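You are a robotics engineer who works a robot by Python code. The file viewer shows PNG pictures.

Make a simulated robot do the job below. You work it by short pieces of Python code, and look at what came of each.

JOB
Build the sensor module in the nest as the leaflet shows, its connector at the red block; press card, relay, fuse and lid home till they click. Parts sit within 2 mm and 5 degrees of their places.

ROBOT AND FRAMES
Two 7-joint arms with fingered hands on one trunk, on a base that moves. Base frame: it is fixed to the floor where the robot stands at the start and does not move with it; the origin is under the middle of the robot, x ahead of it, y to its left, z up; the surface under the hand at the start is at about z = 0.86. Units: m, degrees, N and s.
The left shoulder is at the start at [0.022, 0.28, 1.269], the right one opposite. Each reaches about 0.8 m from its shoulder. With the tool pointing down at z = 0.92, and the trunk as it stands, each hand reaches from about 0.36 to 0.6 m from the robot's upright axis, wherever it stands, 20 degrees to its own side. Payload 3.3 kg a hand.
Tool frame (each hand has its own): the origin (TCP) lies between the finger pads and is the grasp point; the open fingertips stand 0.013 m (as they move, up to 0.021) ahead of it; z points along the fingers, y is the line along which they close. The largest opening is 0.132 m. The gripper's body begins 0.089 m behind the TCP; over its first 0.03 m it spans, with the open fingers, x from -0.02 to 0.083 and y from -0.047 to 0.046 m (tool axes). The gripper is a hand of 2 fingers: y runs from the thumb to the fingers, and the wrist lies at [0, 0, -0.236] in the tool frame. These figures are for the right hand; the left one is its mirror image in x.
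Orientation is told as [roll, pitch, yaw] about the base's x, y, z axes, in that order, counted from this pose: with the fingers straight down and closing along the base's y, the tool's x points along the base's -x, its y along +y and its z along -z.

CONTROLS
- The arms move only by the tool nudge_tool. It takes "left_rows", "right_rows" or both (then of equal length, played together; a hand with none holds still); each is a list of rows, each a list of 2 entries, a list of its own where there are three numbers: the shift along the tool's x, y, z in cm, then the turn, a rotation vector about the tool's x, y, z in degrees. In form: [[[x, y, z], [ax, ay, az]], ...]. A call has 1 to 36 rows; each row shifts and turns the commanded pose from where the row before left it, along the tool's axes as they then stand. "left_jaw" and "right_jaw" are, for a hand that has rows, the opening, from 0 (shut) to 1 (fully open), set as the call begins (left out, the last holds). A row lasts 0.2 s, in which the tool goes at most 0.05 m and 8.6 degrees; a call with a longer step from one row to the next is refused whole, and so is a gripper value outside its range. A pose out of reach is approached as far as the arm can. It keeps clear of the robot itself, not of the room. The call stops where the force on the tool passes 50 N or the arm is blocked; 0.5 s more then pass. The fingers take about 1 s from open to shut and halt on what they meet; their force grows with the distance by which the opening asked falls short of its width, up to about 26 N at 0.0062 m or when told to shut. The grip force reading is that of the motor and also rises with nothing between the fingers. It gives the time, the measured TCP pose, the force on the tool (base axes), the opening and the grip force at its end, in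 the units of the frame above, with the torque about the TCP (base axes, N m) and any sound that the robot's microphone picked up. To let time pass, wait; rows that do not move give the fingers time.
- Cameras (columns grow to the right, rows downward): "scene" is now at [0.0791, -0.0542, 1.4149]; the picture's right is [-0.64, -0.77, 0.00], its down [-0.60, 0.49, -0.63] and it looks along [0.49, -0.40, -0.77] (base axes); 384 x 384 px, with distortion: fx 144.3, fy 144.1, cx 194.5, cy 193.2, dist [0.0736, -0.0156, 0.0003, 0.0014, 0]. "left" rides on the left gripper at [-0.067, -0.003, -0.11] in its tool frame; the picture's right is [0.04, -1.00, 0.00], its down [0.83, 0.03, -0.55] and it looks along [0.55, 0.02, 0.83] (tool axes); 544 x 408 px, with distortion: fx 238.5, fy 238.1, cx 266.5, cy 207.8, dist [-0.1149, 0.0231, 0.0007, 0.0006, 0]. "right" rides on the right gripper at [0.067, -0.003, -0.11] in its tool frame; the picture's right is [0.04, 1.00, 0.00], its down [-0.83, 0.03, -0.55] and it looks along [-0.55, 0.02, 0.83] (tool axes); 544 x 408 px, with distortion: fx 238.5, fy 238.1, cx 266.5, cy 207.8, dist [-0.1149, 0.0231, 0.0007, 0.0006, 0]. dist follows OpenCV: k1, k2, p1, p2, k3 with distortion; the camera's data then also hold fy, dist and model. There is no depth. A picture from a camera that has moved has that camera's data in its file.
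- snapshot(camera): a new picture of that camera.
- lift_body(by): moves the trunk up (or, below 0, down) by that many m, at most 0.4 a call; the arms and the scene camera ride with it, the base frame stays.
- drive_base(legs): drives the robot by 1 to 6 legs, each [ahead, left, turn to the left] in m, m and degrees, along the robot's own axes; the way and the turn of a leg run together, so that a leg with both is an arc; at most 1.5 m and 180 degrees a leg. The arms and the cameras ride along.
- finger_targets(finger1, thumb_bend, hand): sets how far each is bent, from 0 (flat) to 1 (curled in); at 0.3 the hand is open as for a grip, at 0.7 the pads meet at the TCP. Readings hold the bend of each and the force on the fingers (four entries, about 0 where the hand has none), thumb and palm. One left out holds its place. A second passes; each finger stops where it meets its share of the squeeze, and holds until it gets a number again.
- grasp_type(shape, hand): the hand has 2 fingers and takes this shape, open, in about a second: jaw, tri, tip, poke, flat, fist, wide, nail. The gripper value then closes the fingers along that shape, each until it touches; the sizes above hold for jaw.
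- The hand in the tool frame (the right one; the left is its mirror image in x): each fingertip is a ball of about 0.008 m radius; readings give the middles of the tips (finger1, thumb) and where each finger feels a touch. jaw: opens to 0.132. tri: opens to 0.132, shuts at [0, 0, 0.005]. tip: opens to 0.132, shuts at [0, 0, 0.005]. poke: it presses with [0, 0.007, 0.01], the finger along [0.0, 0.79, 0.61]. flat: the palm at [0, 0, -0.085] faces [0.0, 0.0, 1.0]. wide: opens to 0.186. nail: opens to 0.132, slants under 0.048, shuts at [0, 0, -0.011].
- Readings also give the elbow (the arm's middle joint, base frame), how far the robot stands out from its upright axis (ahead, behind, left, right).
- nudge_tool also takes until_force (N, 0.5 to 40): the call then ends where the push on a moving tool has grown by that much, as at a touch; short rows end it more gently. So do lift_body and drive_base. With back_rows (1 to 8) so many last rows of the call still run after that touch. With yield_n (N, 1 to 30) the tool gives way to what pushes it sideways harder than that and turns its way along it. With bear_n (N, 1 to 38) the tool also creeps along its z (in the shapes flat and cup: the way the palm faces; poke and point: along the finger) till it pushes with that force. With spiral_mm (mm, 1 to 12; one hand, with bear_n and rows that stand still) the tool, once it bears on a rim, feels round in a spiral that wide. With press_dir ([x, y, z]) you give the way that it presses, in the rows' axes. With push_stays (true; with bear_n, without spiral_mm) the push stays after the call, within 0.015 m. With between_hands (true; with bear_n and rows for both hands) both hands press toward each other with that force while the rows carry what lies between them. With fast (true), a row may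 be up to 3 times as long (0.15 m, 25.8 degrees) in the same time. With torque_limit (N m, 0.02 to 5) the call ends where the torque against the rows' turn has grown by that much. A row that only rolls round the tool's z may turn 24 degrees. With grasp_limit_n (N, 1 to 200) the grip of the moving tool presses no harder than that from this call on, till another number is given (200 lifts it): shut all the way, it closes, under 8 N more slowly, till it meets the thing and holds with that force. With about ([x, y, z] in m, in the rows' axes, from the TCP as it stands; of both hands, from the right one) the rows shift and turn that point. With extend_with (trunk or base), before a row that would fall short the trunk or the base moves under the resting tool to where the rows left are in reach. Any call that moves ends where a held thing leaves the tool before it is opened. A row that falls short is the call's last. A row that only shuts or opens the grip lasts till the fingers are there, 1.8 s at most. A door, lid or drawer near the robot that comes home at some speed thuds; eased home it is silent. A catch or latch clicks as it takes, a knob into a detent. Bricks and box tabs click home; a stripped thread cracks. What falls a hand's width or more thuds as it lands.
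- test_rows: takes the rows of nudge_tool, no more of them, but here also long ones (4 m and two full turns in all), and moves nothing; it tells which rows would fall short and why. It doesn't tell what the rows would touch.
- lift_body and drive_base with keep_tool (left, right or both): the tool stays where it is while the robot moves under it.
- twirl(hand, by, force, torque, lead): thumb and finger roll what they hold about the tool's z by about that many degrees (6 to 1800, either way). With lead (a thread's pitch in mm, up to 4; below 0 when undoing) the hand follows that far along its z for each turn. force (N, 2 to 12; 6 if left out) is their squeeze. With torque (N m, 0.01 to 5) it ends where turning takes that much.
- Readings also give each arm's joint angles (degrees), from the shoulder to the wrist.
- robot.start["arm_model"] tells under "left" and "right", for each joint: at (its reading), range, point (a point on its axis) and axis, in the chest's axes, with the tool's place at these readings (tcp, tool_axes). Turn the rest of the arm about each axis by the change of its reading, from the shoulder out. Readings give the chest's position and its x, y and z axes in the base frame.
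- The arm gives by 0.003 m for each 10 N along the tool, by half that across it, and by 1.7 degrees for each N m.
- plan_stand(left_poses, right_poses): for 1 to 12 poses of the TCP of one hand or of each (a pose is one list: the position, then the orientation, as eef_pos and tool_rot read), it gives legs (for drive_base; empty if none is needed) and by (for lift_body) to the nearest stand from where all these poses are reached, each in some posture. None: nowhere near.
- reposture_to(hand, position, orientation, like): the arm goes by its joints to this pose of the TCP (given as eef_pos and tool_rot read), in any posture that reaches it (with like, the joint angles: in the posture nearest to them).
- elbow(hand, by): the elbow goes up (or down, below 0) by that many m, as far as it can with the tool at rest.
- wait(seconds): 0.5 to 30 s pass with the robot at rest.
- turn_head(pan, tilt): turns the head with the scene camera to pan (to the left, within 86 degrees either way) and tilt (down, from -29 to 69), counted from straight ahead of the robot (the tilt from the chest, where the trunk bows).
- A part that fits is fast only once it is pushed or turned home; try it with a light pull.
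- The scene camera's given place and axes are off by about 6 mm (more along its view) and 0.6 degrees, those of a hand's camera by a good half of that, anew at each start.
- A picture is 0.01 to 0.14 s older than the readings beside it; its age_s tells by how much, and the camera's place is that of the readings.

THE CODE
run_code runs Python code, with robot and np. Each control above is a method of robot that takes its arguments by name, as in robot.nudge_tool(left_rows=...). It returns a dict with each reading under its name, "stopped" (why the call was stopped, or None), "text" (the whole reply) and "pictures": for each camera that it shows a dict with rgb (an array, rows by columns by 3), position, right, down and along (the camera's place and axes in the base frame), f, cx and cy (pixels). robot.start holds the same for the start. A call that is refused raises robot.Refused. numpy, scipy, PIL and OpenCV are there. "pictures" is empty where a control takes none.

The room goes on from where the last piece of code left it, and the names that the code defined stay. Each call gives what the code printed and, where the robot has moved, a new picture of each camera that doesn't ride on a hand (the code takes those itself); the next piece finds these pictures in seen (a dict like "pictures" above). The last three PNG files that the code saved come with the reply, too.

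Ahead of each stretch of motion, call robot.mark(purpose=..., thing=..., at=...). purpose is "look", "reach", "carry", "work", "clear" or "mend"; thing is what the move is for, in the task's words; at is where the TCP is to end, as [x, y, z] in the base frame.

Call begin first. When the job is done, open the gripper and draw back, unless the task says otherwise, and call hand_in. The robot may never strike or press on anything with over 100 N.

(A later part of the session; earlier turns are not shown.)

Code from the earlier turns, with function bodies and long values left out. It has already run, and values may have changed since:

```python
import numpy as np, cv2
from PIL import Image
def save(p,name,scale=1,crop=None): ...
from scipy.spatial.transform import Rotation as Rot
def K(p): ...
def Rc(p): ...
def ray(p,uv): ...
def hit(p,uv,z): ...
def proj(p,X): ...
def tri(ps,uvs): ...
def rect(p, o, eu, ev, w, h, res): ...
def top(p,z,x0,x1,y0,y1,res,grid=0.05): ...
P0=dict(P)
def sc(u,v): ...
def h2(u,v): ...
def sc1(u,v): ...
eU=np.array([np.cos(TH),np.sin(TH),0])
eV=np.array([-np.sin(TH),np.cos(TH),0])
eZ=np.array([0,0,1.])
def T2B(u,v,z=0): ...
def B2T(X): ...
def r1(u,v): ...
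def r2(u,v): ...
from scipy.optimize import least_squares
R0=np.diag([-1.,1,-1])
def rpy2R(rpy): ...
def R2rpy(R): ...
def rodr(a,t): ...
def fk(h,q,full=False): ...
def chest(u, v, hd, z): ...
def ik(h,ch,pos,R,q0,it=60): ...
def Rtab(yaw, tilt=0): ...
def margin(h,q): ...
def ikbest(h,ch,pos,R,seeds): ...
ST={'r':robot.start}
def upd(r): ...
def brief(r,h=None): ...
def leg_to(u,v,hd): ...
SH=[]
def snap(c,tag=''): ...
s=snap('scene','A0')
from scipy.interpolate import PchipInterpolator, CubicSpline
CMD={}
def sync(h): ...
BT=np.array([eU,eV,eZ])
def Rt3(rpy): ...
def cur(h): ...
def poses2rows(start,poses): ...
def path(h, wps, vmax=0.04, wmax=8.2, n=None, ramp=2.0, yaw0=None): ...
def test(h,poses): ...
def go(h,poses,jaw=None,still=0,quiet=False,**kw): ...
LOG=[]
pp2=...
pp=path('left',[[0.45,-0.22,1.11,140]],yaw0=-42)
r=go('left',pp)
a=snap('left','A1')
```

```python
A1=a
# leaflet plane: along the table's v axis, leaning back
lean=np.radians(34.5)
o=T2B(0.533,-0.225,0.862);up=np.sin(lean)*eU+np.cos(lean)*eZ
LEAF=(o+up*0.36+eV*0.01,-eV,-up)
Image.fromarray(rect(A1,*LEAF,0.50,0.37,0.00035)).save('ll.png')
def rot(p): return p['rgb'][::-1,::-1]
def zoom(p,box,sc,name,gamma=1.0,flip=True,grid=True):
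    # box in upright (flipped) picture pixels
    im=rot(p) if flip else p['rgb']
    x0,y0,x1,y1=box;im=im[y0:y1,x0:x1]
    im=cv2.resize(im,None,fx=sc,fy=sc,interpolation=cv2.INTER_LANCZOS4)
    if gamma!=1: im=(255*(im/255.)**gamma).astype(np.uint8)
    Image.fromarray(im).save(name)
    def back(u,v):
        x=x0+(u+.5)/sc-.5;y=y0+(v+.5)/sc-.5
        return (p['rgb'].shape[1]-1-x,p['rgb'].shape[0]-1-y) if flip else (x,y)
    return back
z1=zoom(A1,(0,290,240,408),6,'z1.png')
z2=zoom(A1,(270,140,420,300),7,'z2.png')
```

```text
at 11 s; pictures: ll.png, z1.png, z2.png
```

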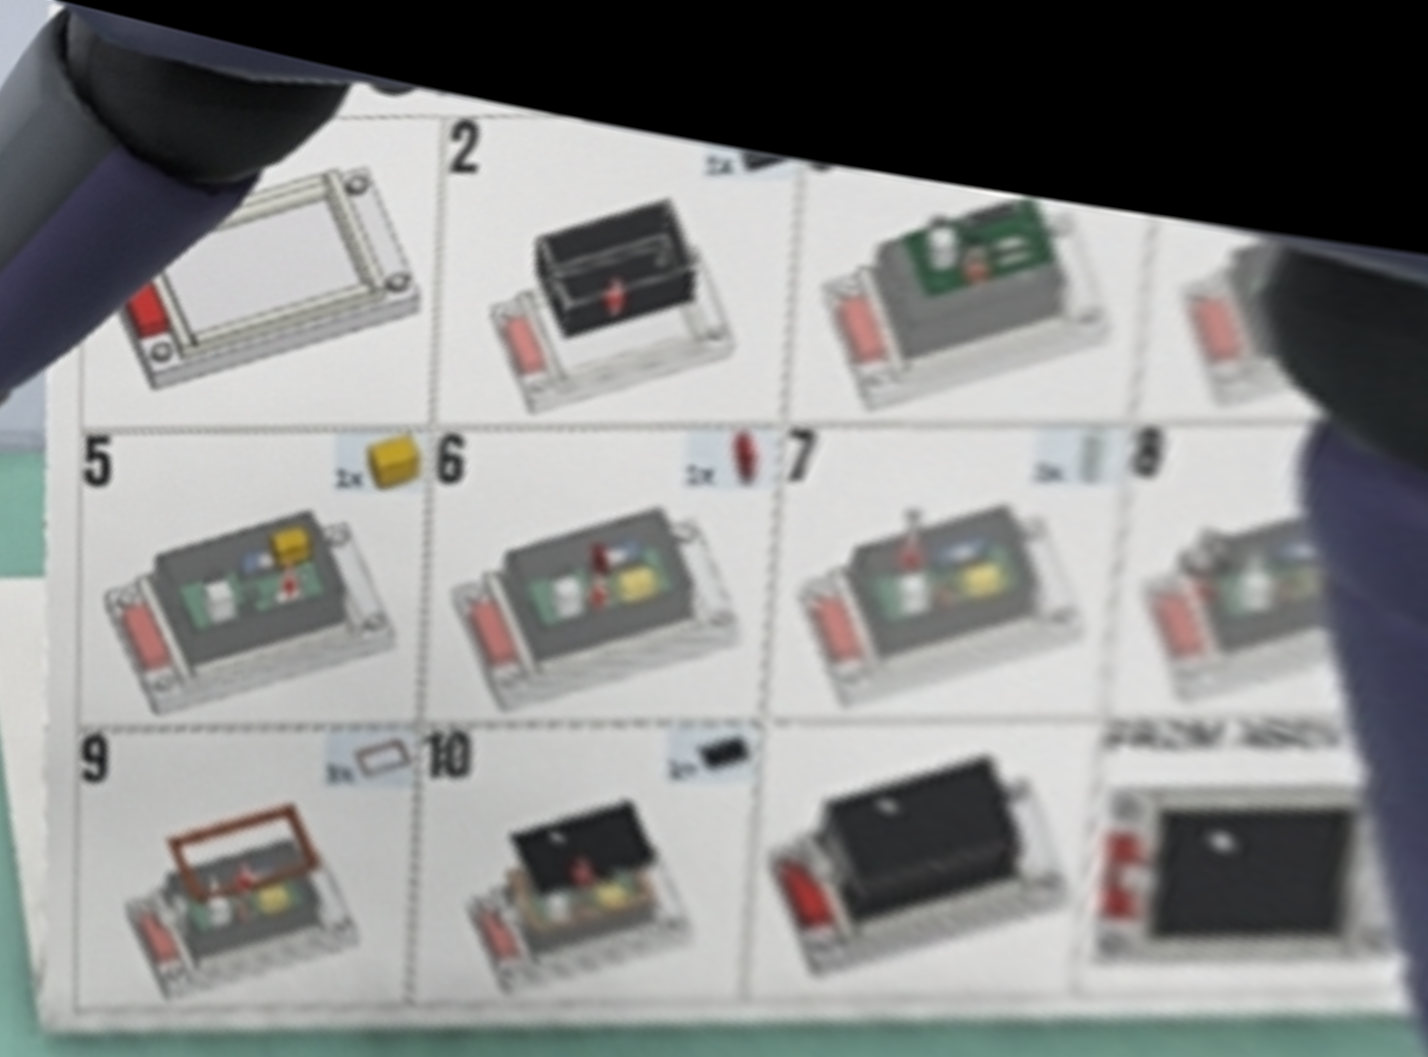

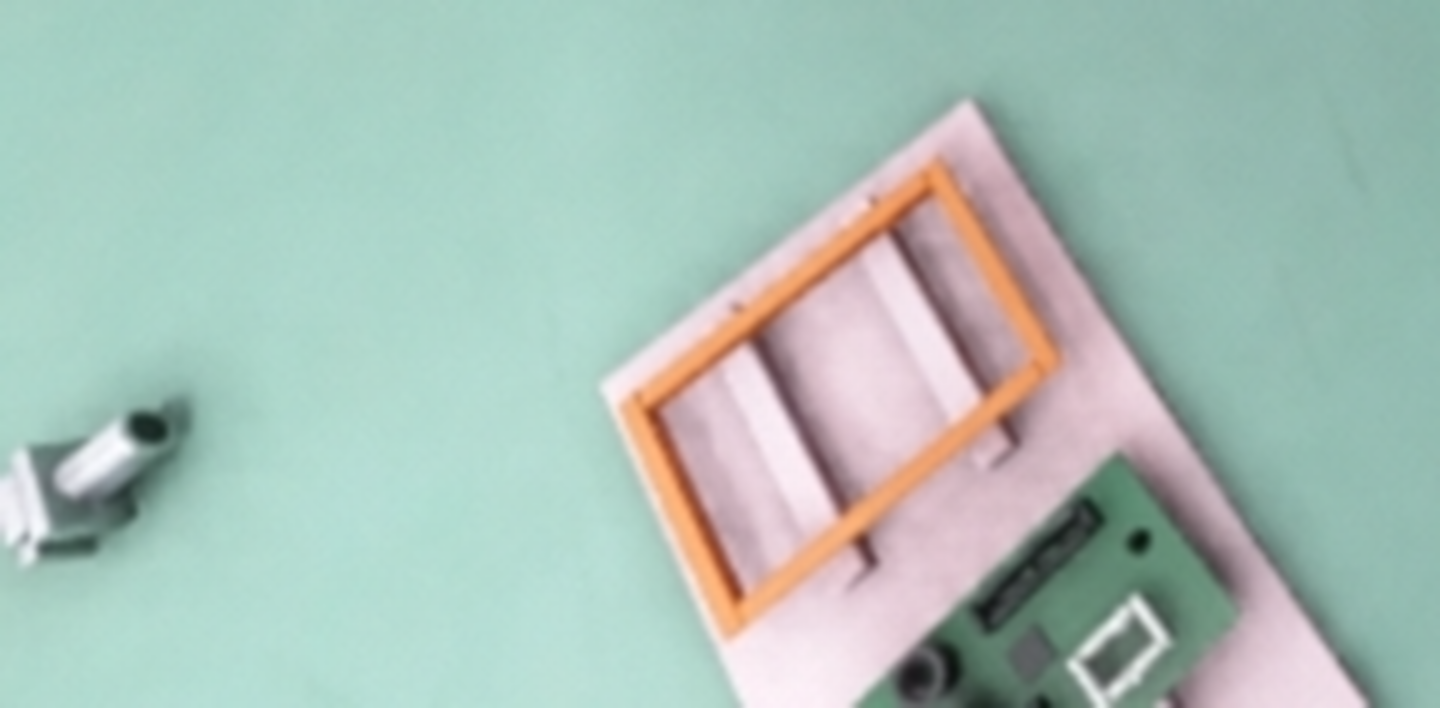

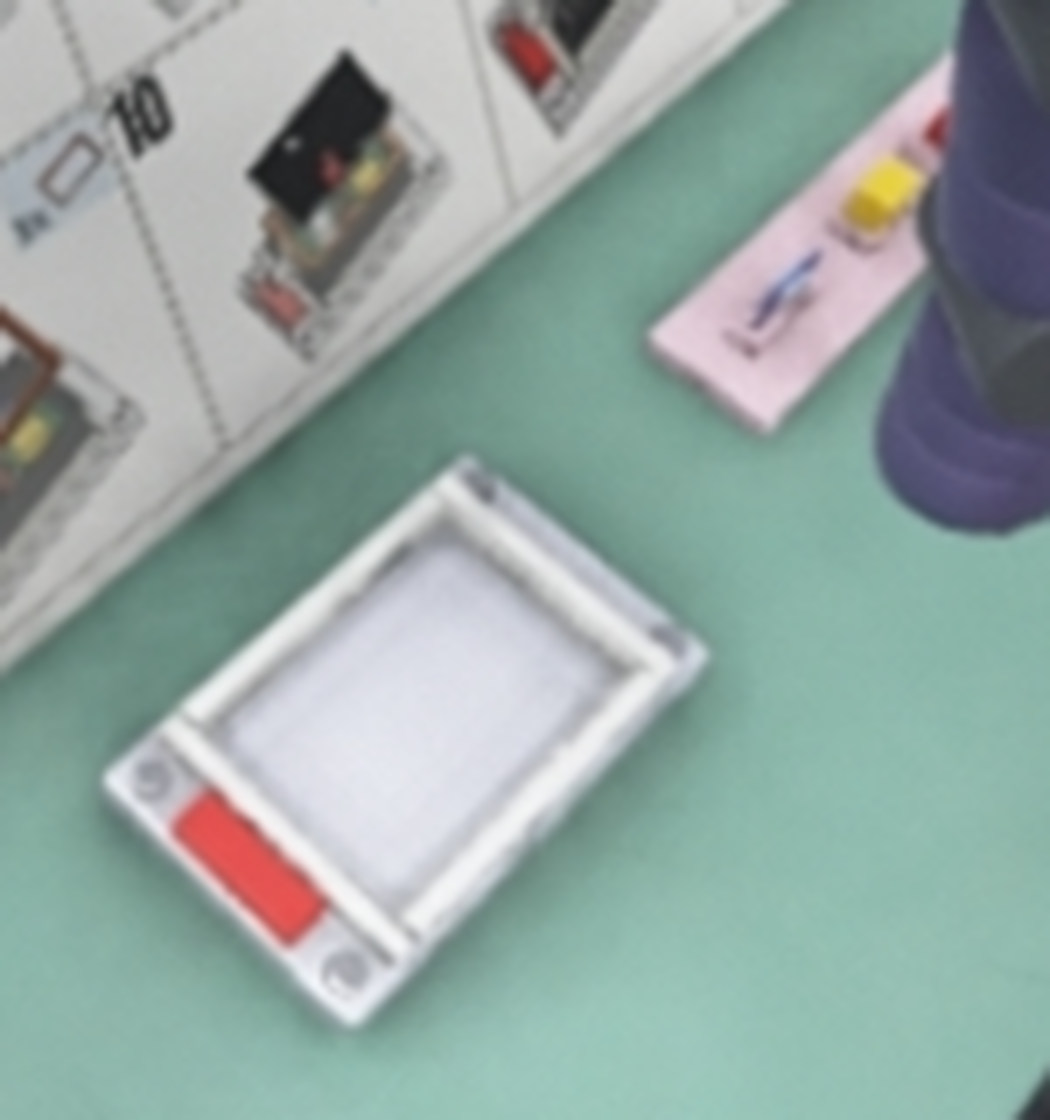

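```python
pp=path('left',[[0.56,-0.145,1.05,152],[0.665,-0.128,0.965,159]],yaw0=140)
test('left',pp)
r=go('left',pp,jaw=0.68)
A2=a=snap('left','A2');print(a['cam_in_tool'],CMD['left'][1].T@(a['position']-CMD['left'][0]),r['left_fingertips'])
save(rot(a),'l.png',2.5)
zb=zoom(A2,(170,100,380,310),5,'z1.png',gamma=0.55)
```

```text
10 every row is in reach
left fingertips at the last pose, as now bent (base frame): [[0.563, -0.359, 0.963], [0.652, -0.24, 0.963]]
t=13.5 stop=None
 left T[ 0.6647 -0.1247  0.9686] rpy[ 0.000e+00 -1.000e-01  1.589e+02] F[ 0.3 -0.2  1.1] M[0.02 0.01 0.02] w=0.0889 g=0.1 q=[ 113.   50. -132.   75.  -69.   20.   45.]
  left joints allow a turn about the tool's z of: [220.0, -130.0]
  cmd [ 6.65e-01 -1.28e-01  9.65e-01  0.00e+00  0.00e+00  1.59e+02]
[-0.06781708 -0.00333859 -0.1099818 ] [-0.06908106 -0.00642804 -0.1137    ] [[0.0004, 0.0529, 0.0044], [-0.0001, -0.0543, 0.0054]]
at 13 s; pictures: scene, l.png, z1.png
```

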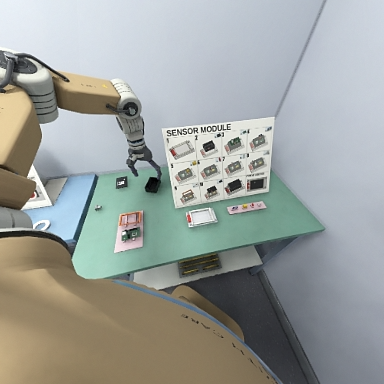

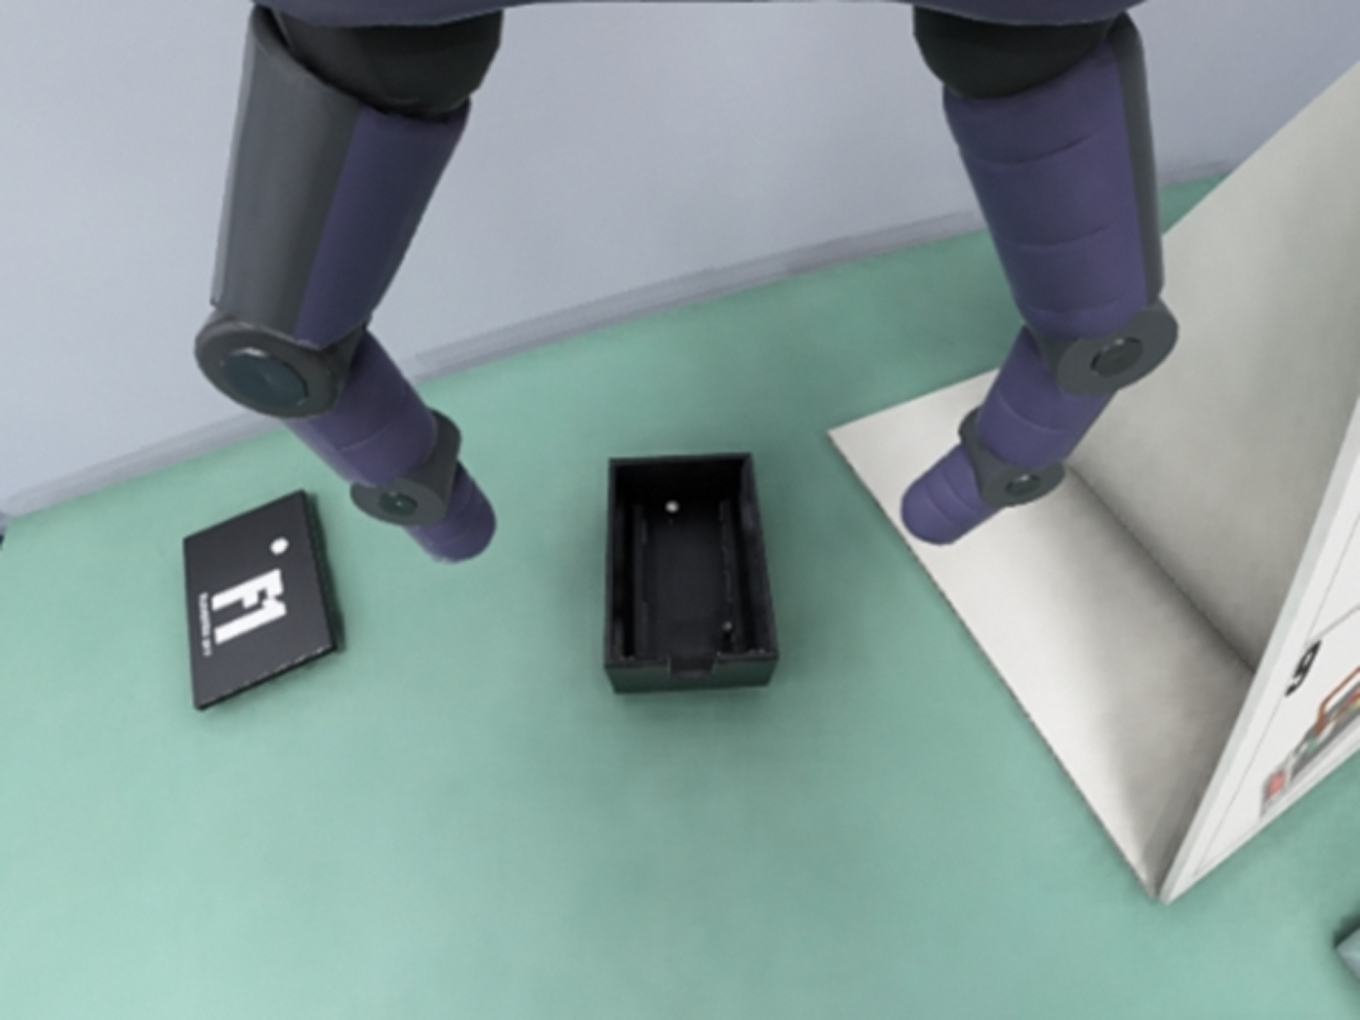

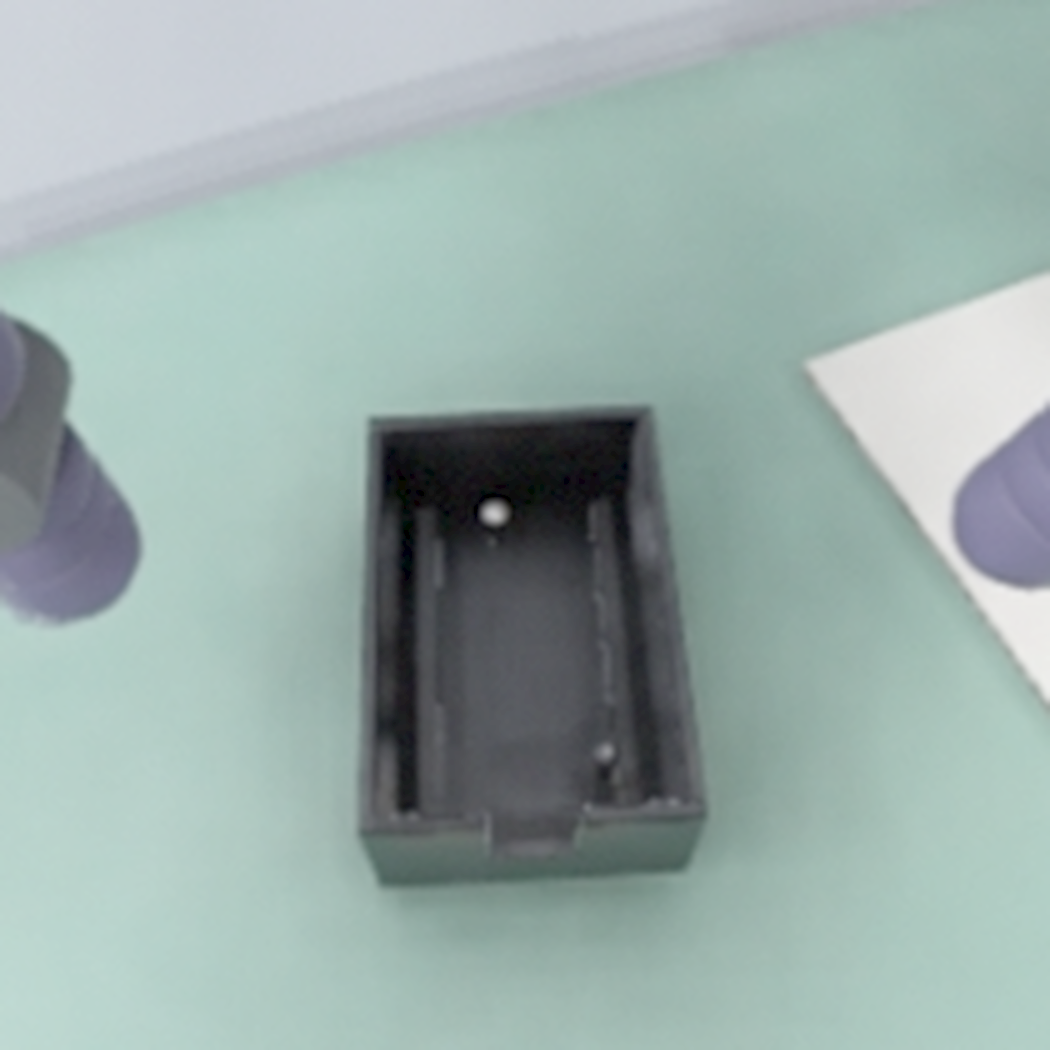

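```python
L0=dict(P0['left']);L0.update(cam='left',tcp=np.array(robot.start['left_eef_pos']),R=rpy2R(robot.start['left_tool_rot']),tips=np.array(robot.start['left_fingertips']))
R0p=dict(P0['right']);R0p.update(cam='right',tcp=np.array(robot.start['right_eef_pos']),R=rpy2R(robot.start['right_tool_rot']),tips=np.array(robot.start['right_fingertips']))
A0=[p for p in SH if p['tag']=='A0' and p['cam']=='left'][-1]
CT={'left':np.array([-0.0673,-0.0032,-0.110]),'right':np.array([0.0673,-0.0032,-0.110])}
CR={'left':Rot.from_matrix([p['R'].T@Rc(p) for p in (L0,A0,A1,A2)]).mean().as_matrix()}
CR['right']=np.diag([-1,1,1])@CR['left']@np.diag([-1,1,1.])*1
CR['right']=R0p['R'].T@Rc(R0p)
print(CR)
def crop(p,cen,half,sc,gamma=1.0,marks=None,lines=None,stretch=False):
    # raw-pixel crop, shown upright (turned 180 deg) with raw pixel ticks
    x0,y0=int(round(cen[0]))-half[0],int(round(cen[1]))-half[1];w,h=2*half[0],2*half[1]
    M=np.array([[-1/sc,0,x0+w],[0,-1/sc,y0+h]],float)
    im=cv2.warpAffine(p['rgb'],M,(int(w*sc),int(h*sc)),flags=cv2.INTER_LANCZOS4|cv2.WARP_INVERSE_MAP)
    if stretch:
        lo,hi=np.percentile(im,[0.5,99.5]);im=np.clip((im-lo)/(hi-lo)*255,0,255).astype(np.uint8)
    if gamma!=1: im=(255*(im/255.)**gamma).astype(np.uint8)
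    f=lambda q:(int(round((x0+w-q[0])*sc*16)),int(round((y0+h-q[1])*sc*16)))
    for ln in (lines or []):
        col=(255,0,0)
        if isinstance(ln,tuple): ln,col=ln
        for a_,b_ in zip(ln[:-1],ln[1:]): cv2.line(im,f(a_),f(b_),col,1,cv2.LINE_AA,4)
    for q in (marks if marks is not None else []): cv2.circle(im,f(q),3*16,(255,0,255),1,cv2.LINE_AA,4)
    return im,(lambda u,v:(x0+w-u/sc,y0+h-v/sc))
def ballcirc(p,c,r):
    d=c-p['position'];D=np.linalg.norm(d);d=d/D;a_=np.cross(d,[0.3,0.5,0.1]);a_/=np.linalg.norm(a_);b_=np.cross(d,a_)
    t=np.linspace(0,2*np.pi,41);rr=r*D/np.sqrt(D*D-r*r)
    return proj(p,c+rr*(np.cos(t)[:,None]*a_+np.sin(t)[:,None]*b_))
def toolpose(p):
    R=Rc(p)@CR[p['cam']].T;return p['position']-R@CT[p['cam']],R
ims=[]
for p in (A0,A2):
    row=[]
    t,R=toolpose(p)
    for tip in p['tips']:
        c=t+R@tip;im,_=crop(p,proj(p,c)[0],(30,30),8,gamma=0.7,lines=[ballcirc(p,c,0.008)]);row.append(im)
    ims.append(np.hstack(row))
Image.fromarray(np.vstack(ims)).save('z1.png')
```

```text
{'left': array([[ 4.12370064e-02,  8.32763227e-01,  5.52091403e-01],
       [-9.99149314e-01,  3.41506136e-02,  2.31167365e-02],
       [ 3.96507897e-04, -5.52575012e-01,  8.33463076e-01]]), 'right': array([[ 4.08410190e-02, -8.31547177e-01, -5.53950632e-01],
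       [ 9.99165466e-01,  3.43327367e-02,  2.21276856e-02],
       [ 6.18426690e-04, -5.54392059e-01,  8.32255407e-01]])}
at 13 s; pictures: z1.png
```

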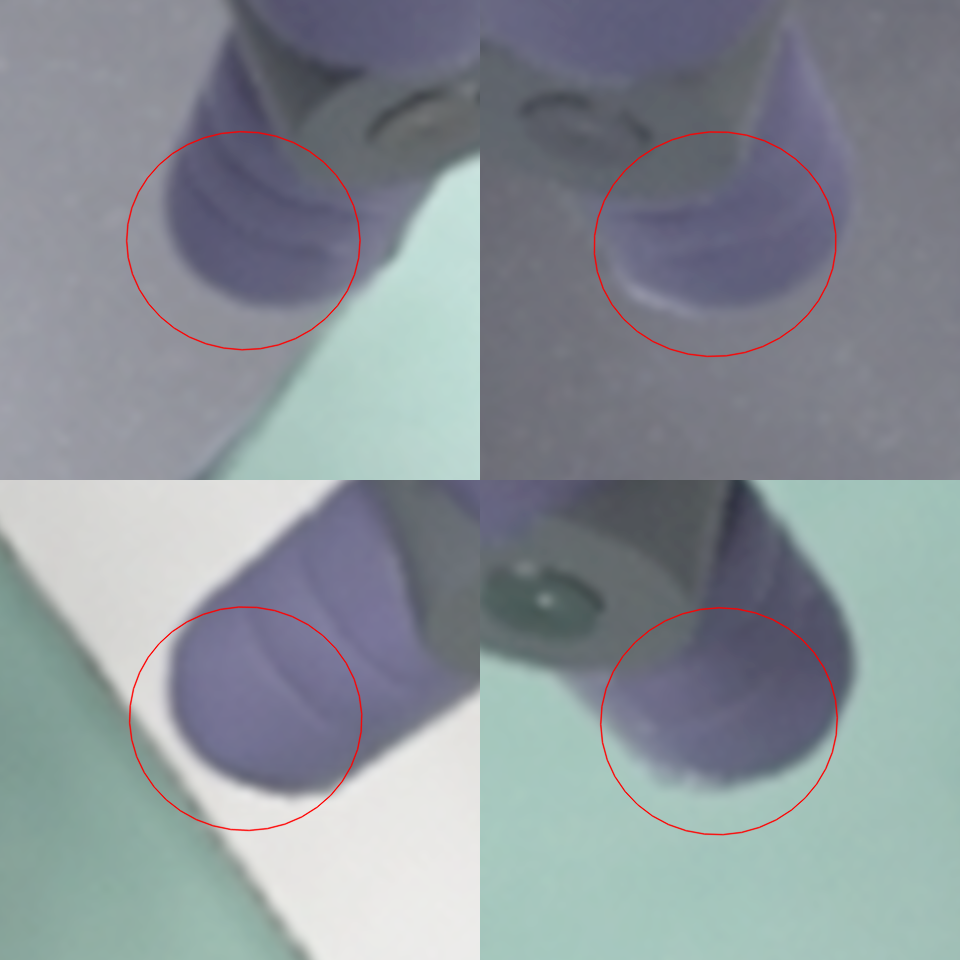

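```python
from scipy.ndimage import map_coordinates, gaussian_filter
def up25(u,v): return (543-((u+.5)/2.5-.5),407-((v+.5)/2.5-.5))
HE={'left':np.zeros(6),'right':np.zeros(6),'scene':np.zeros(6)}  # shift (m) and turn (rad) in camera axes
def cor(p,he=None,dp=None):
    he=HE[p['cam']] if he is None else he
    R=Rc(p);q=dict(p);pos=p['position']+R@he[:3];R2=R@Rot.from_rotvec(he[3:]).as_matrix()
    if dp is None: dp=p.get('dp')
    if dp is not None: pos=pos+dp[:3];R2=Rot.from_rotvec(dp[3:]).as_matrix()@R2
    q.update(position=pos,right=R2[:,0],down=R2[:,1],along=R2[:,2]);q.pop('dp',None);q['cam']='done';return q
HE['done']=np.zeros(6)
def edgepts(p,pts,nrm,rng=3.0,minc=6,pol=None,step=0.25,wid=1.0):
    # strongest colour step along the normals; returns offsets and strength
    if 'fl' not in p: p['fl']=p['rgb'].astype(np.float32)
    im=p['fl'];s=np.arange(-rng-1,rng+1+1e-6,step);tan=np.c_[-nrm[:,1],nrm[:,0]]
    prof=0
    for w in (-wid,0,wid):
        X=pts[:,None,:]+s[None,:,None]*nrm[:,None,:]+w*tan[:,None,:]
        prof=prof+np.stack([map_coordinates(im[...,c],[X[...,1],X[...,0]],order=1,mode='nearest') for c in range(3)],-1)/3
    k=int(round(0.75/step));g=(prof[:,2*k:]-prof[:,:-2*k])/(2*k*step);s2=s[k:-k]
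    G=np.linalg.norm(g,axis=2) if pol is None else g@(np.array(pol,float)/np.linalg.norm(pol))
    G=gaussian_filter(G,(0,1.2))
    i=G[:,1:-1].argmax(1)+1;n=np.arange(len(i));a_,b_,c_=G[n,i-1],G[n,i],G[n,i+1]
    den=a_-2*b_+c_;off=s2[i]+step*np.where(den<-1e-6,0.5*(a_-c_)/np.minimum(den,-1e-6),0)
    ok=(b_>minc)&(b_>=a_)&(b_>=c_)&(pts[:,0]>3)&(pts[:,0]<im.shape[1]-4)&(pts[:,1]>3)&(pts[:,1]<im.shape[0]-4)
    return off,ok
views={'L0':L0,'A0':A0,'A1':A1,'A2':A2}
obs={'pFR':{'A1':up25(403,768),'A0':h2(50,215)},'pFL':{'A1':up25(252,887),'A0':h2(24,288)},'pNR':{'A0':h2(201,326),'L0':h2(718,123)},'pNL':{'A0':h2(168,384),'L0':h2(602,88)},
'nFL':{'A1':up25(713,630),'A0':h2(173,88),'L0':h2(989,47)},'nNL':{'A1':up25(801,717),'A0':h2(250,153),'L0':h2(931,149)},'nNR':{'A1':up25(929,583),'A0':h2(334,22),'L0':h2(1038,190)},
'bl':{'A1':up25(621,635),'A0':h2(118,101),'A2':up25(1166,905)},'bb':{'A1':up25(450,446),'A2':up25(828,432)},'tNL':{'A0':h2(187,482),'L0':h2(416,143)},
'l1':{'A1':up25(70,612),'A2':up25(183,538)},'l2':{'A1':up25(144,564),'A2':up25(303,490)},'l3':{'A1':up25(181,639),'A2':up25(337,649)},'l4':{'A1':up25(107,692),'A2':up25(196,708)},'lh':{'A1':up25(134,598),'A2':up25(279,545)},
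'hNL':{'A1':up25(336,613),'A2':up25(615,693)},'hNR':{'A1':up25(415,588),'A2':up25(770,684)}}
# fingertip silhouettes
def tipobs(p,he):
    q=cor(p,he);t,R=toolpose(p);out=[]
    for j,tip in enumerate(p['tips']):
        c=t+R@tip;C=ballcirc(q,c,0.008)[:-1];c2=proj(q,c)[0];n=C-c2;n/=np.linalg.norm(n,axis=1,keepdims=True)
        ax=proj(q,c+R@np.array([0,-np.sign(tip[1])*0.005,0.008]))[0]-c2;ax/=np.linalg.norm(ax)
        m=n@ax>0.15;off,ok=edgepts(p,C[m],n[m],rng=p.get('rng',3),minc=5)
        out.append((j,(C[m]+off[:,None]*n[m])[ok]))
    return out
def tipres(p,he,ob,rad=0.008):
    q=cor(p,he);t,R=toolpose(p);res=[]
    for j,uv in ob:
        if len(uv)==0: continue
        c=t+R@p['tips'][j];d=ray(q,uv);w=c-q['position'];res.append((np.linalg.norm(w-d*(d@w)[:,None],axis=1)-rad)/0.00057)
    return np.concatenate(res) if res else np.zeros(0)
he=np.array([0.0019,-0.0031,-0.0018,0,0,0])
names=list(obs);X0=np.array([tri([views[k] for k in obs[n]],list(obs[n].values()))[0] for n in names])
x=np.r_[he,0.008,X0.ravel()]
for it in range(3):
    TO={k:tipobs(views[k],x[:6]) for k in ('A1','A2')}
    def f(x):
        he=x[:6];Q={k:cor(views[k],he) for k in views};X=x[7:].reshape(-1,3);res=[he[:3]/0.003,he[3:]/np.radians(0.35),[(x[6]-0.008)/0.0005]]
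        for n,XX_ in zip(names,X):
            for k,uv in obs[n].items(): res.append((proj(Q[k],XX_)[0]-uv)/0.7)
        for k in TO: res.append(tipres(views[k],he,TO[k],x[6])/1.0)
        return np.concatenate(res)
    sol=least_squares(f,x,loss='soft_l1',x_scale=0.001);x=sol.x
    print((x[:3]*1000).round(2),np.degrees(x[3:6]).round(2),x[6],np.sqrt(np.mean(sol.fun**2)),[len(u) for k in TO for j,u in TO[k]])
cov=np.linalg.inv(sol.jac.T@sol.jac);print(np.sqrt(np.diag(cov))[:6]*[1000,1000,1000,57,57,57])
Q={k:cor(views[k],x[:6]) for k in views}
for n,XX_ in zip(names,x[7:].reshape(-1,3)): print(n,B2T(XX_).round(4),[(k,(proj(Q[k],XX_)[0]-uv).round(1).tolist()) for k,uv in obs[n].items()])
HE['left']=x[:6].copy()
ims=[]
for p in (A0,A2):
    row=[];t,R=toolpose(p);q=cor(p)
    for tip in p['tips']:
        c=t+R@tip;im,_=crop(p,proj(q,c)[0],(30,30),8,gamma=0.7,lines=[ballcirc(q,c,x[6])]);row.append(im)
    ims.append(np.hstack(row))
Image.fromarray(np.vstack(ims)).save('z1.png')
```

```text
[ 1.66 -3.42  1.48] [-0.12  0.18 -0.24] 0.00795781876843922 0.6662625030344225 [14, 14, 18, 18]
[ 1.59 -3.52  2.14] [-0.08  0.18 -0.25] 0.00816565089667853 0.5457608083601673 [18, 17, 18, 18]
[ 1.57 -3.54  2.35] [-0.07  0.18 -0.24] 0.008232193198281149 0.5207575928259623 [18, 17, 18, 18]
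[0.19692466 0.24750345 0.60518585 0.0780698  0.047067   0.06235412]
pFR [ 0.5512 -0.0801  0.8603] [('A1', [-0.0, -0.1]), ('A0', [-0.1, -0.1])]
pFL [0.5478 0.0153 0.8667] [('A1', [0.1, 0.3]), ('A0', [0.3, 0.4])]
pNR [ 0.3807 -0.0833  0.8647] [('A0', [-0.0, -0.0]), ('L0', [-0.0, 0.0])]
pNL [0.3803 0.0159 0.8632] [('A0', [0.1, 0.1]), ('L0', [0.0, -0.1])]
nFL [ 0.4933 -0.2701  0.871 ] [('A1', [0.4, 0.5]), ('A0', [0.2, 0.2]), ('L0', [0.0, 0.2])]
nNL [ 0.4185 -0.2706  0.8705] [('A1', [-0.1, -0.6]), ('A0', [0.3, 0.0]), ('L0', [0.5, -0.7])]
nNR [ 0.4193 -0.3964  0.869 ] [('A1', [0.2, -0.7]), ('A0', [-0.1, -0.3]), ('L0', [0.2, 0.4])]
bl [ 0.5289 -0.2263  0.8666] [('A1', [-0.1, -0.3]), ('A0', [-0.1, 0.2]), ('A2', [-0.0, 0.2])]
bb [ 0.7386 -0.2219  0.8655] [('A1', [-0.0, -0.1]), ('A2', [-0.0, 0.0])]
tNL [0.3055 0.1551 0.8579] [('A0', [-0.4, -0.5]), ('L0', [-0.1, 0.3])]
l1 [0.796  0.0612 0.8678] [('A1', [-0.5, -0.1]), ('A2', [0.3, 0.2])]
l2 [0.8018 0.0076 0.8656] [('A1', [0.2, -0.1]), ('A2', [-0.1, 0.0])]
l3 [ 0.7172 -0.0021  0.8696] [('A1', [-0.8, 0.3]), ('A2', [0.4, -0.1])]
l4 [0.7131 0.0506 0.8708] [('A1', [-0.2, -0.0]), ('A2', [0.1, 0.0])]
lh [0.7746 0.0186 0.8678] [('A1', [-0.6, 0.1]), ('A2', [0.3, 0.0])]
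hNL [ 0.6641 -0.0931  0.8681] [('A1', [0.1, -0.3]), ('A2', [-0.1, 0.1])]
hNR [ 0.6457 -0.1437  0.8676] [('A1', [-0.1, 0.3]), ('A2', [0.1, -0.1])]
at 13 s; pictures: z1.png
```

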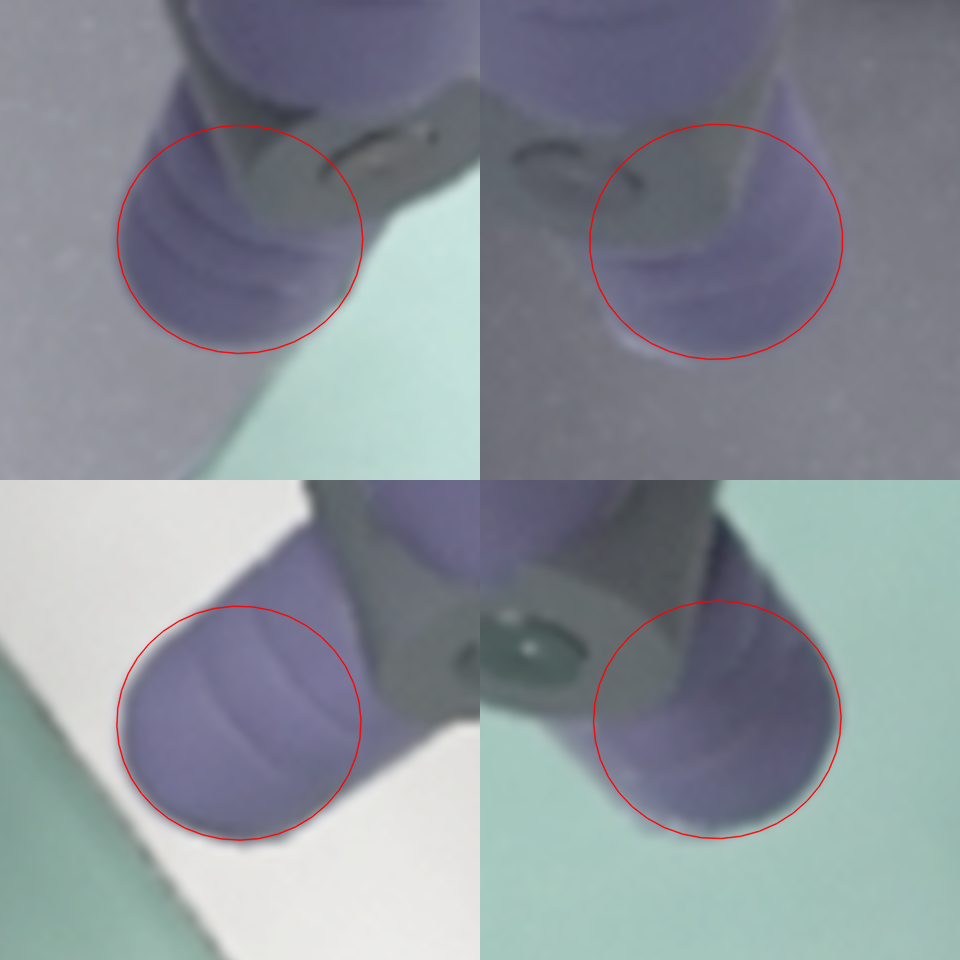

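```python
def frame(u,v,z,yaw,roll=0,pitch=0):
    R=BT.T@Rot.from_euler('xyz',[roll,pitch,yaw],degrees=True).as_matrix();o=T2B(u,v,z)
    return lambda X:o+np.array(X,float)@R.T
def fit_edges(model,x0,sig,rngs=(4,2.5,1.5),sp=3.0,show=True,names=None,minc=5):
    # model(x) -> list of (picture, A, B[, polarity]) ; sig: prior sigmas
    x0=np.array(x0,float);sig=np.array(sig,float);x=x0.copy()
    for rng in rngs:
        E=[]
        for e in model(x):
            p,A,B=e[:3];pol=e[3] if len(e)>3 else None;q=cor(p);ab=proj(q,[A,B]);Lp=np.linalg.norm(ab[1]-ab[0]);n=int(max(2,min(40,Lp/sp)))
            m=min(0.3,1.5/max(Lp,1e-6));t=np.linspace(m,1-m,n)[:,None];X=A+(B-A)*t;uv=proj(q,X);d=proj(q,X+(B-A)*1e-3)-uv;d/=np.linalg.norm(d,axis=1,keepdims=True)+1e-12;nr=np.c_[-d[:,1],d[:,0]]
            off,ok=edgepts(p,uv,nr,rng=rng,minc=minc,pol=pol);pt=(uv+off[:,None]*nr)[ok]
            E.append((q,ray(q,pt) if len(pt) else np.zeros((0,3)),pt))
        def f(z):
            xx=x0+z*sig;res=[z*0.5]
            for e,(q,d,pt) in zip(model(xx),E):
                if 'he' in e[0]: pass
                n=np.cross(e[1]-q['position'],e[2]-q['position']);n/=np.linalg.norm(n);res.append(d@n*q['f']/0.5)
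            return np.concatenate(res)
        sol=least_squares(f,(x-x0)/sig,loss='cauchy');x=x0+sol.x*sig
    sd=np.sqrt(np.diag(np.linalg.inv(sol.jac.T@sol.jac)))*sig
    if show:
        print('fit',' '.join('%s=%.4f(%.4f)'%(names[i] if names else i,x[i],sd[i]) for i in range(len(x))),'medres %.2f n=%d'%(np.median(np.abs(sol.fun[len(x):]))*0.5,len(sol.fun)-len(x)))
    return x
def segs(p,L_,n=8):
    q=cor(p);return [proj(q,np.linspace(A,B,n)) for A,B in L_]
def showfit(model,x,p,cen,half,sc,gamma=0.7,**k):
    return crop(p,proj(cor(p),cen)[0],half,sc,gamma,lines=segs(p,[(e[1],e[2]) for e in model(x) if e[0] is p]),**k)[0]
q=cor(A2)
for z in (0.89,0.895,0.90): print(B2T(hit(q,[zb(370,417),zb(652,405),zb(707,813),zb(360,833)],z)).round(4).tolist())
print(B2T(hit(q,[zb(381,886),zb(690,868)],0.863)).round(4))
def mh(x):
    u,v,yaw,Lh,Wh,H,z0=x;F=frame(u,v,z0,yaw);a,b=Lh/2,Wh/2
    E=[(A2,F([-a,-b,H]),F([a,-b,H])),(A2,F([-a,b,H]),F([a,b,H])),(A2,F([-a,-b,H]),F([-a,b,H])),(A2,F([a,-b,0]),F([a,b,0])),(A2,F([a,-b,0]),F([a,-b,H])),(A2,F([a,b,0]),F([a,b,H])),
       (A2,F([a,-b,H]),F([a,-0.01,H])),(A2,F([a,b,H]),F([a,0.01,H])),
       (A1,F([a,-b,0]),F([a,b,0])),(A1,F([a,-b,0]),F([a,-b,H])),(A1,F([a,-b,H]),F([-a*0.2,-b,H])),(A1,F([a,b,0]),F([-a*0.3,b,0]))]
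    return E
xh=fit_edges(mh,[0.692,-0.133,159.5,0.082,0.055,0.033,0.864],[.01,.01,5,.01,.01,.01,.005],names='u v yaw L W H z0'.split())
c=T2B(xh[0],xh[1],0.88)
Image.fromarray(np.hstack([showfit(mh,xh,A2,c,(55,65),7),showfit(mh,xh,A1,c,(30,32.5*1)if 0 else (26,26),17.5)])).save('z1.png')
```

```text
[[0.7445, -0.1216, 0.89], [0.7255, -0.1735, 0.89], [0.648, -0.1451, 0.89], [0.6667, -0.0931, 0.89]]
[[0.7407, -0.1209, 0.895], [0.7222, -0.1713, 0.895], [0.6468, -0.1437, 0.895], [0.665, -0.0931, 0.895]]
[[0.7368, -0.1201, 0.9], [0.7188, -0.1692, 0.9], [0.6455, -0.1424, 0.9], [0.6632, -0.0932, 0.9]]
[[ 0.6656 -0.0931  0.863 ]
 [ 0.6469 -0.1449  0.863 ]]
fit u=0.6937(0.0004) v=-0.1321(0.0002) yaw=159.9793(0.1320) L=0.0816(0.0004) W=0.0545(0.0003) H=0.0291(0.0006) z0=0.8653(0.0007) medres 0.10 n=140
at 13 s; pictures: z1.png
```

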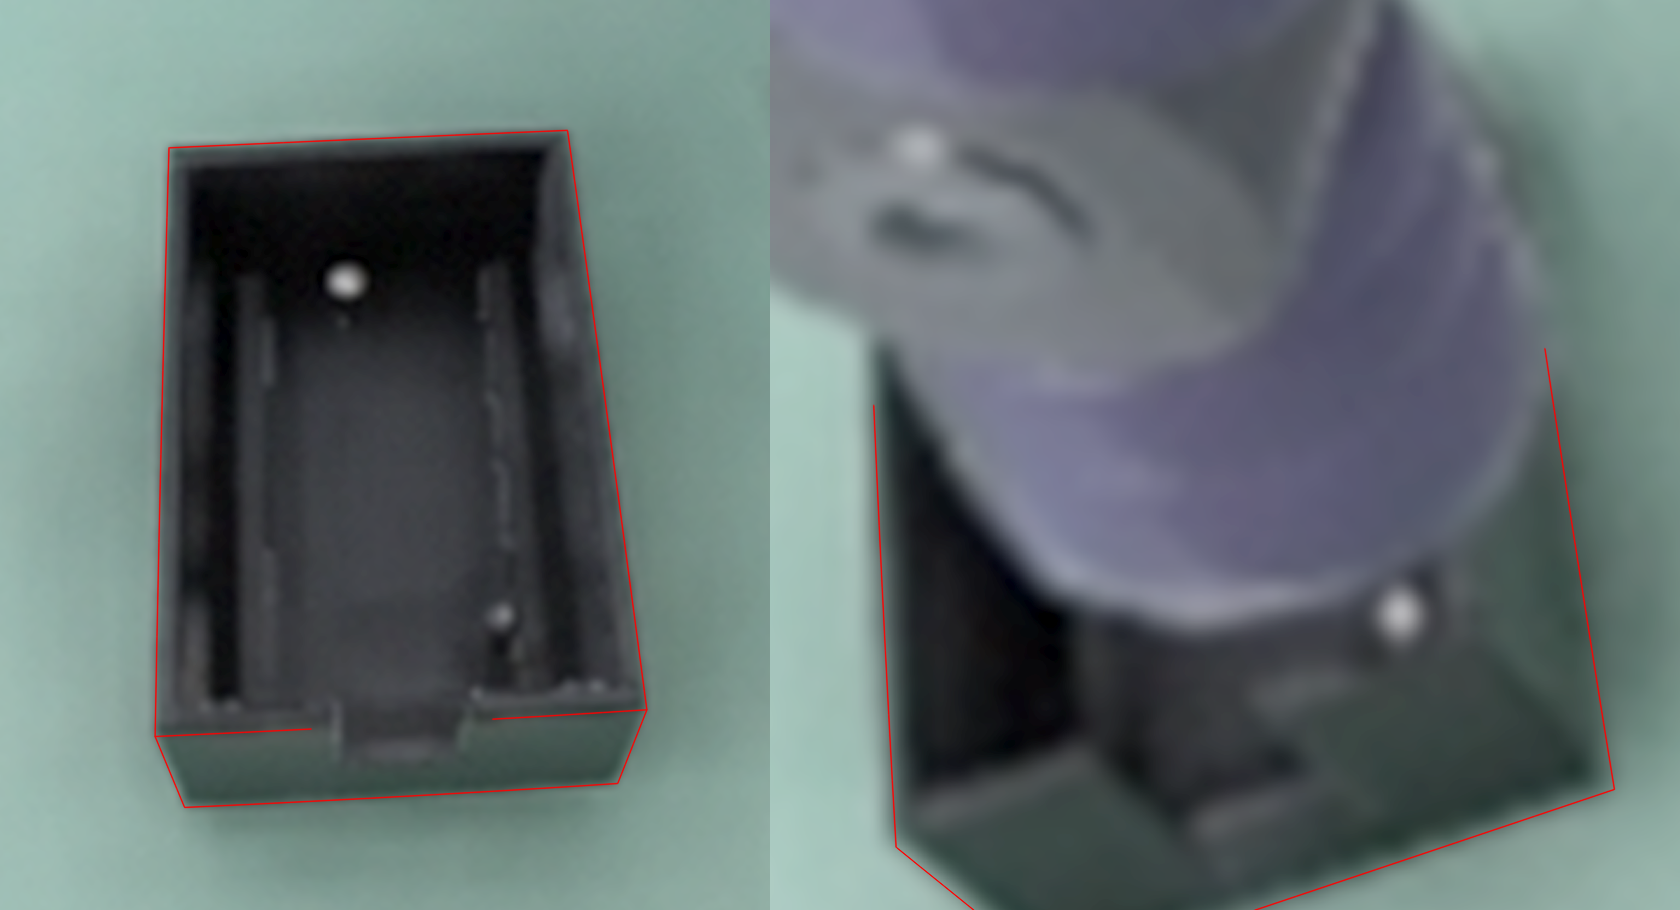

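```python
def tview(p,cen,z,hu,hv,res,gamma=1.0,grid=0.01,stretch=False,marks=None,lines=None,raw=False):
    # top view in the table frame: up = +u, left = +v
    q=p if raw else cor(p);u1=cen[0]+hu;v1=cen[1]+hv
    im=rect(q,T2B(u1,v1,z),-eV,-eU,2*hv,2*hu,res).copy()
    if stretch:
        lo,hi=np.percentile(im,[0.5,99.5]);im=np.clip((im-lo)/(hi-lo)*255,0,255).astype(np.uint8)
    if gamma!=1: im=(255*(im/255.)**gamma).astype(np.uint8)
    f=lambda u,v:(int(round((v1-v)/res)),int(round((u1-u)/res)))
    if grid:
        us=np.arange(np.ceil((cen[0]-hu)/grid),np.floor(u1/grid)+1)*grid;vs=np.arange(np.ceil((cen[1]-hv)/grid),np.floor(v1/grid)+1)*grid
        for u in us:
            cv2.putText(im,'%.0f'%(u*1000),(2,f(u,0)[1]+4),0,0.4,(255,0,0),1)
            for v in vs: cv2.drawMarker(im,f(u,v),(255,0,0),cv2.MARKER_CROSS,5,1)
        for v in vs: cv2.putText(im,'%.0f'%(v*1000),(f(0,v)[0]-14,12),0,0.4,(255,0,0),1)
    for m in (marks or []): cv2.circle(im,f(*m[:2]),4,(255,0,255),1)
    for ln in (lines or []):
        for a_,b_ in zip(ln[:-1],ln[1:]): cv2.line(im,f(*a_[:2]),f(*b_[:2]),(0,0,255),1)
    return im
def out(im,name='z1.png'): Image.fromarray(im).save(name)
ims=[tview(p,(0.456,-0.333),0.88,0.05,0.075,0.0002,gamma=2.0) for p in (A1,A0,L0)]
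ims.append(tview(R0p,(0.456,-0.333),0.88,0.05,0.075,0.0002,gamma=2.0))
out(np.vstack([np.hstack(ims[:2]),np.hstack(ims[2:])]))
for p in (A1,A0,L0,R0p): print(B2T(p['position']).round(3))
```

```text
[ 0.4   -0.172  1.224]
[ 0.265 -0.453  1.307]
[0.347 0.065 1.306]
[ 0.319 -0.317  1.217]
at 13 s; pictures: z1.png
```

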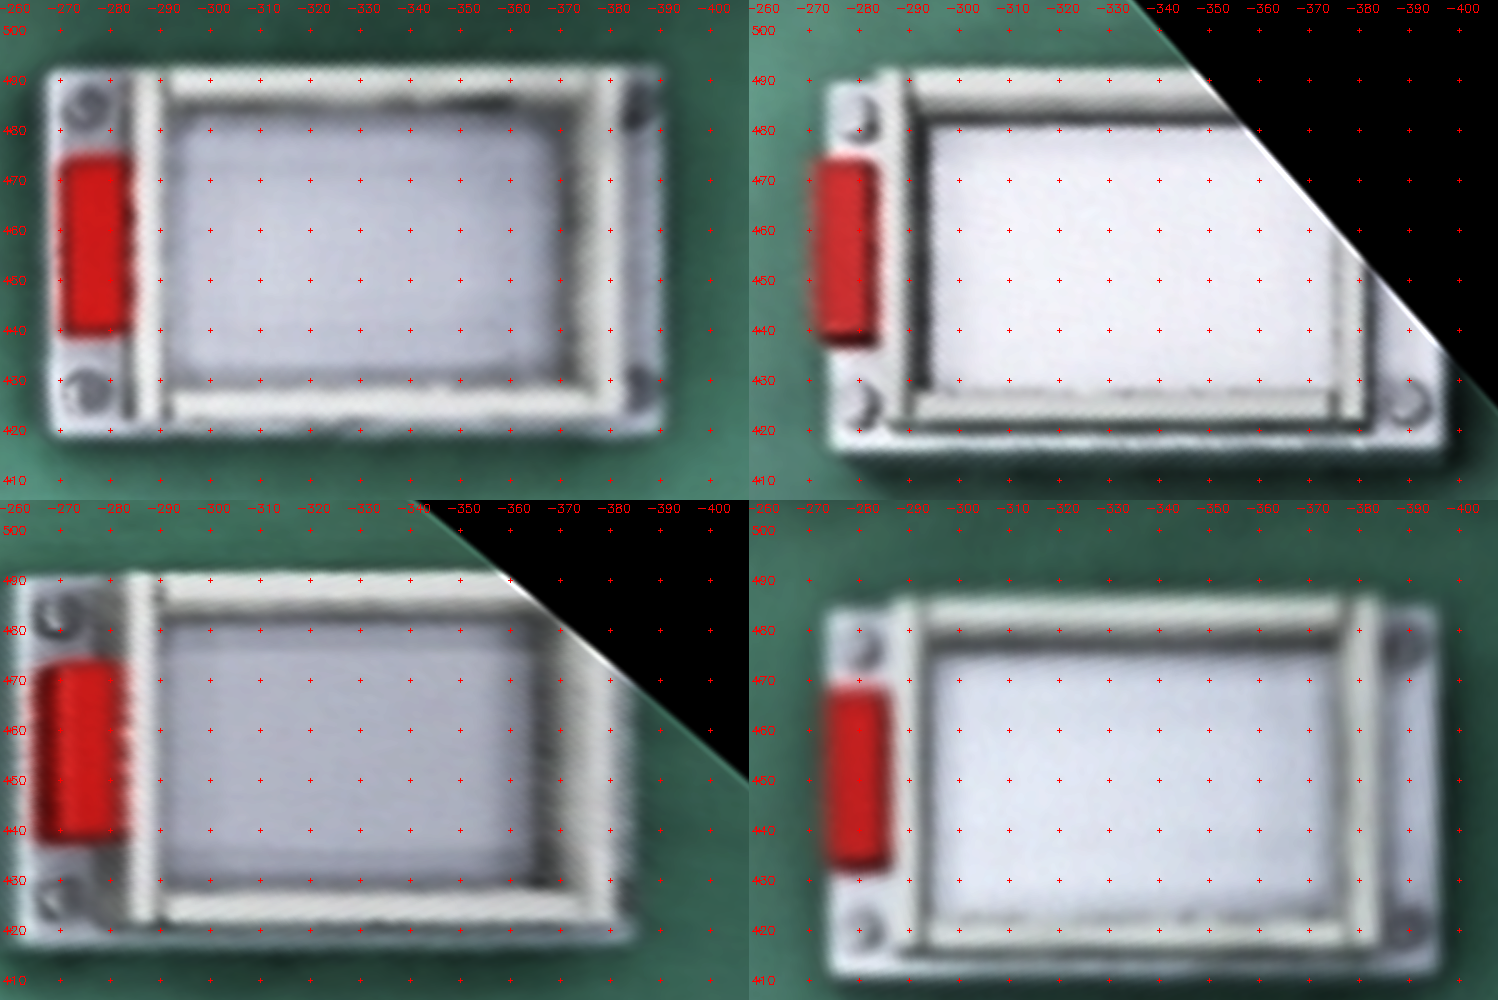

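```python
def rebase(h,tag=''):
    p=snap(h,tag);t,R=toolpose(p);old=cur(h);CMD[h]=[t,R];d=cur(h)-old;d[3:]=(d[3:]+180)%360-180
    print('  act',cur(h).round(4).tolist(),'diff mm/deg',(d*[1000,1000,1000,1,1,1]).round(1).tolist());return p
np.set_printoptions(suppress=True,linewidth=170)
rebase('left')
pp=path('left',[[0.690,-0.131,0.925,160],[0.6937,-0.1321,0.892,160]],vmax=0.025,yaw0=159)
r=go('left',pp)
A3=rebase('left','A3')
save(rot(A3),'l.png',2.5)
```

```text
act [0.6643, -0.1245, 0.9686, 0.0376, -0.0755, 158.8395] diff mm/deg [-0.7, 3.5, 3.6, 0.0, -0.1, -0.2]
t=15.8 stop=None
 left T[ 0.6951 -0.1347  0.8921] rpy[ -0.1   0.2 159.8] F[0.  0.3 0.2] M[-0.01 -0.01  0.01] w=0.0890 g=0.0 q=[  93.   42. -124.   53.  -64.   20.   37.]
  left joints allow a turn about the tool's z of: [220.0, -150.0]
  cmd [  0.6937  -0.1321   0.892    0.       0.     160.    ]
  act [0.6953, -0.1343, 0.8925, -0.041, 0.2578, 159.7836] diff mm/deg [1.6, -2.2, 0.5, -0.0, 0.3, -0.2]
at 16 s; pictures: scene, l.png
```

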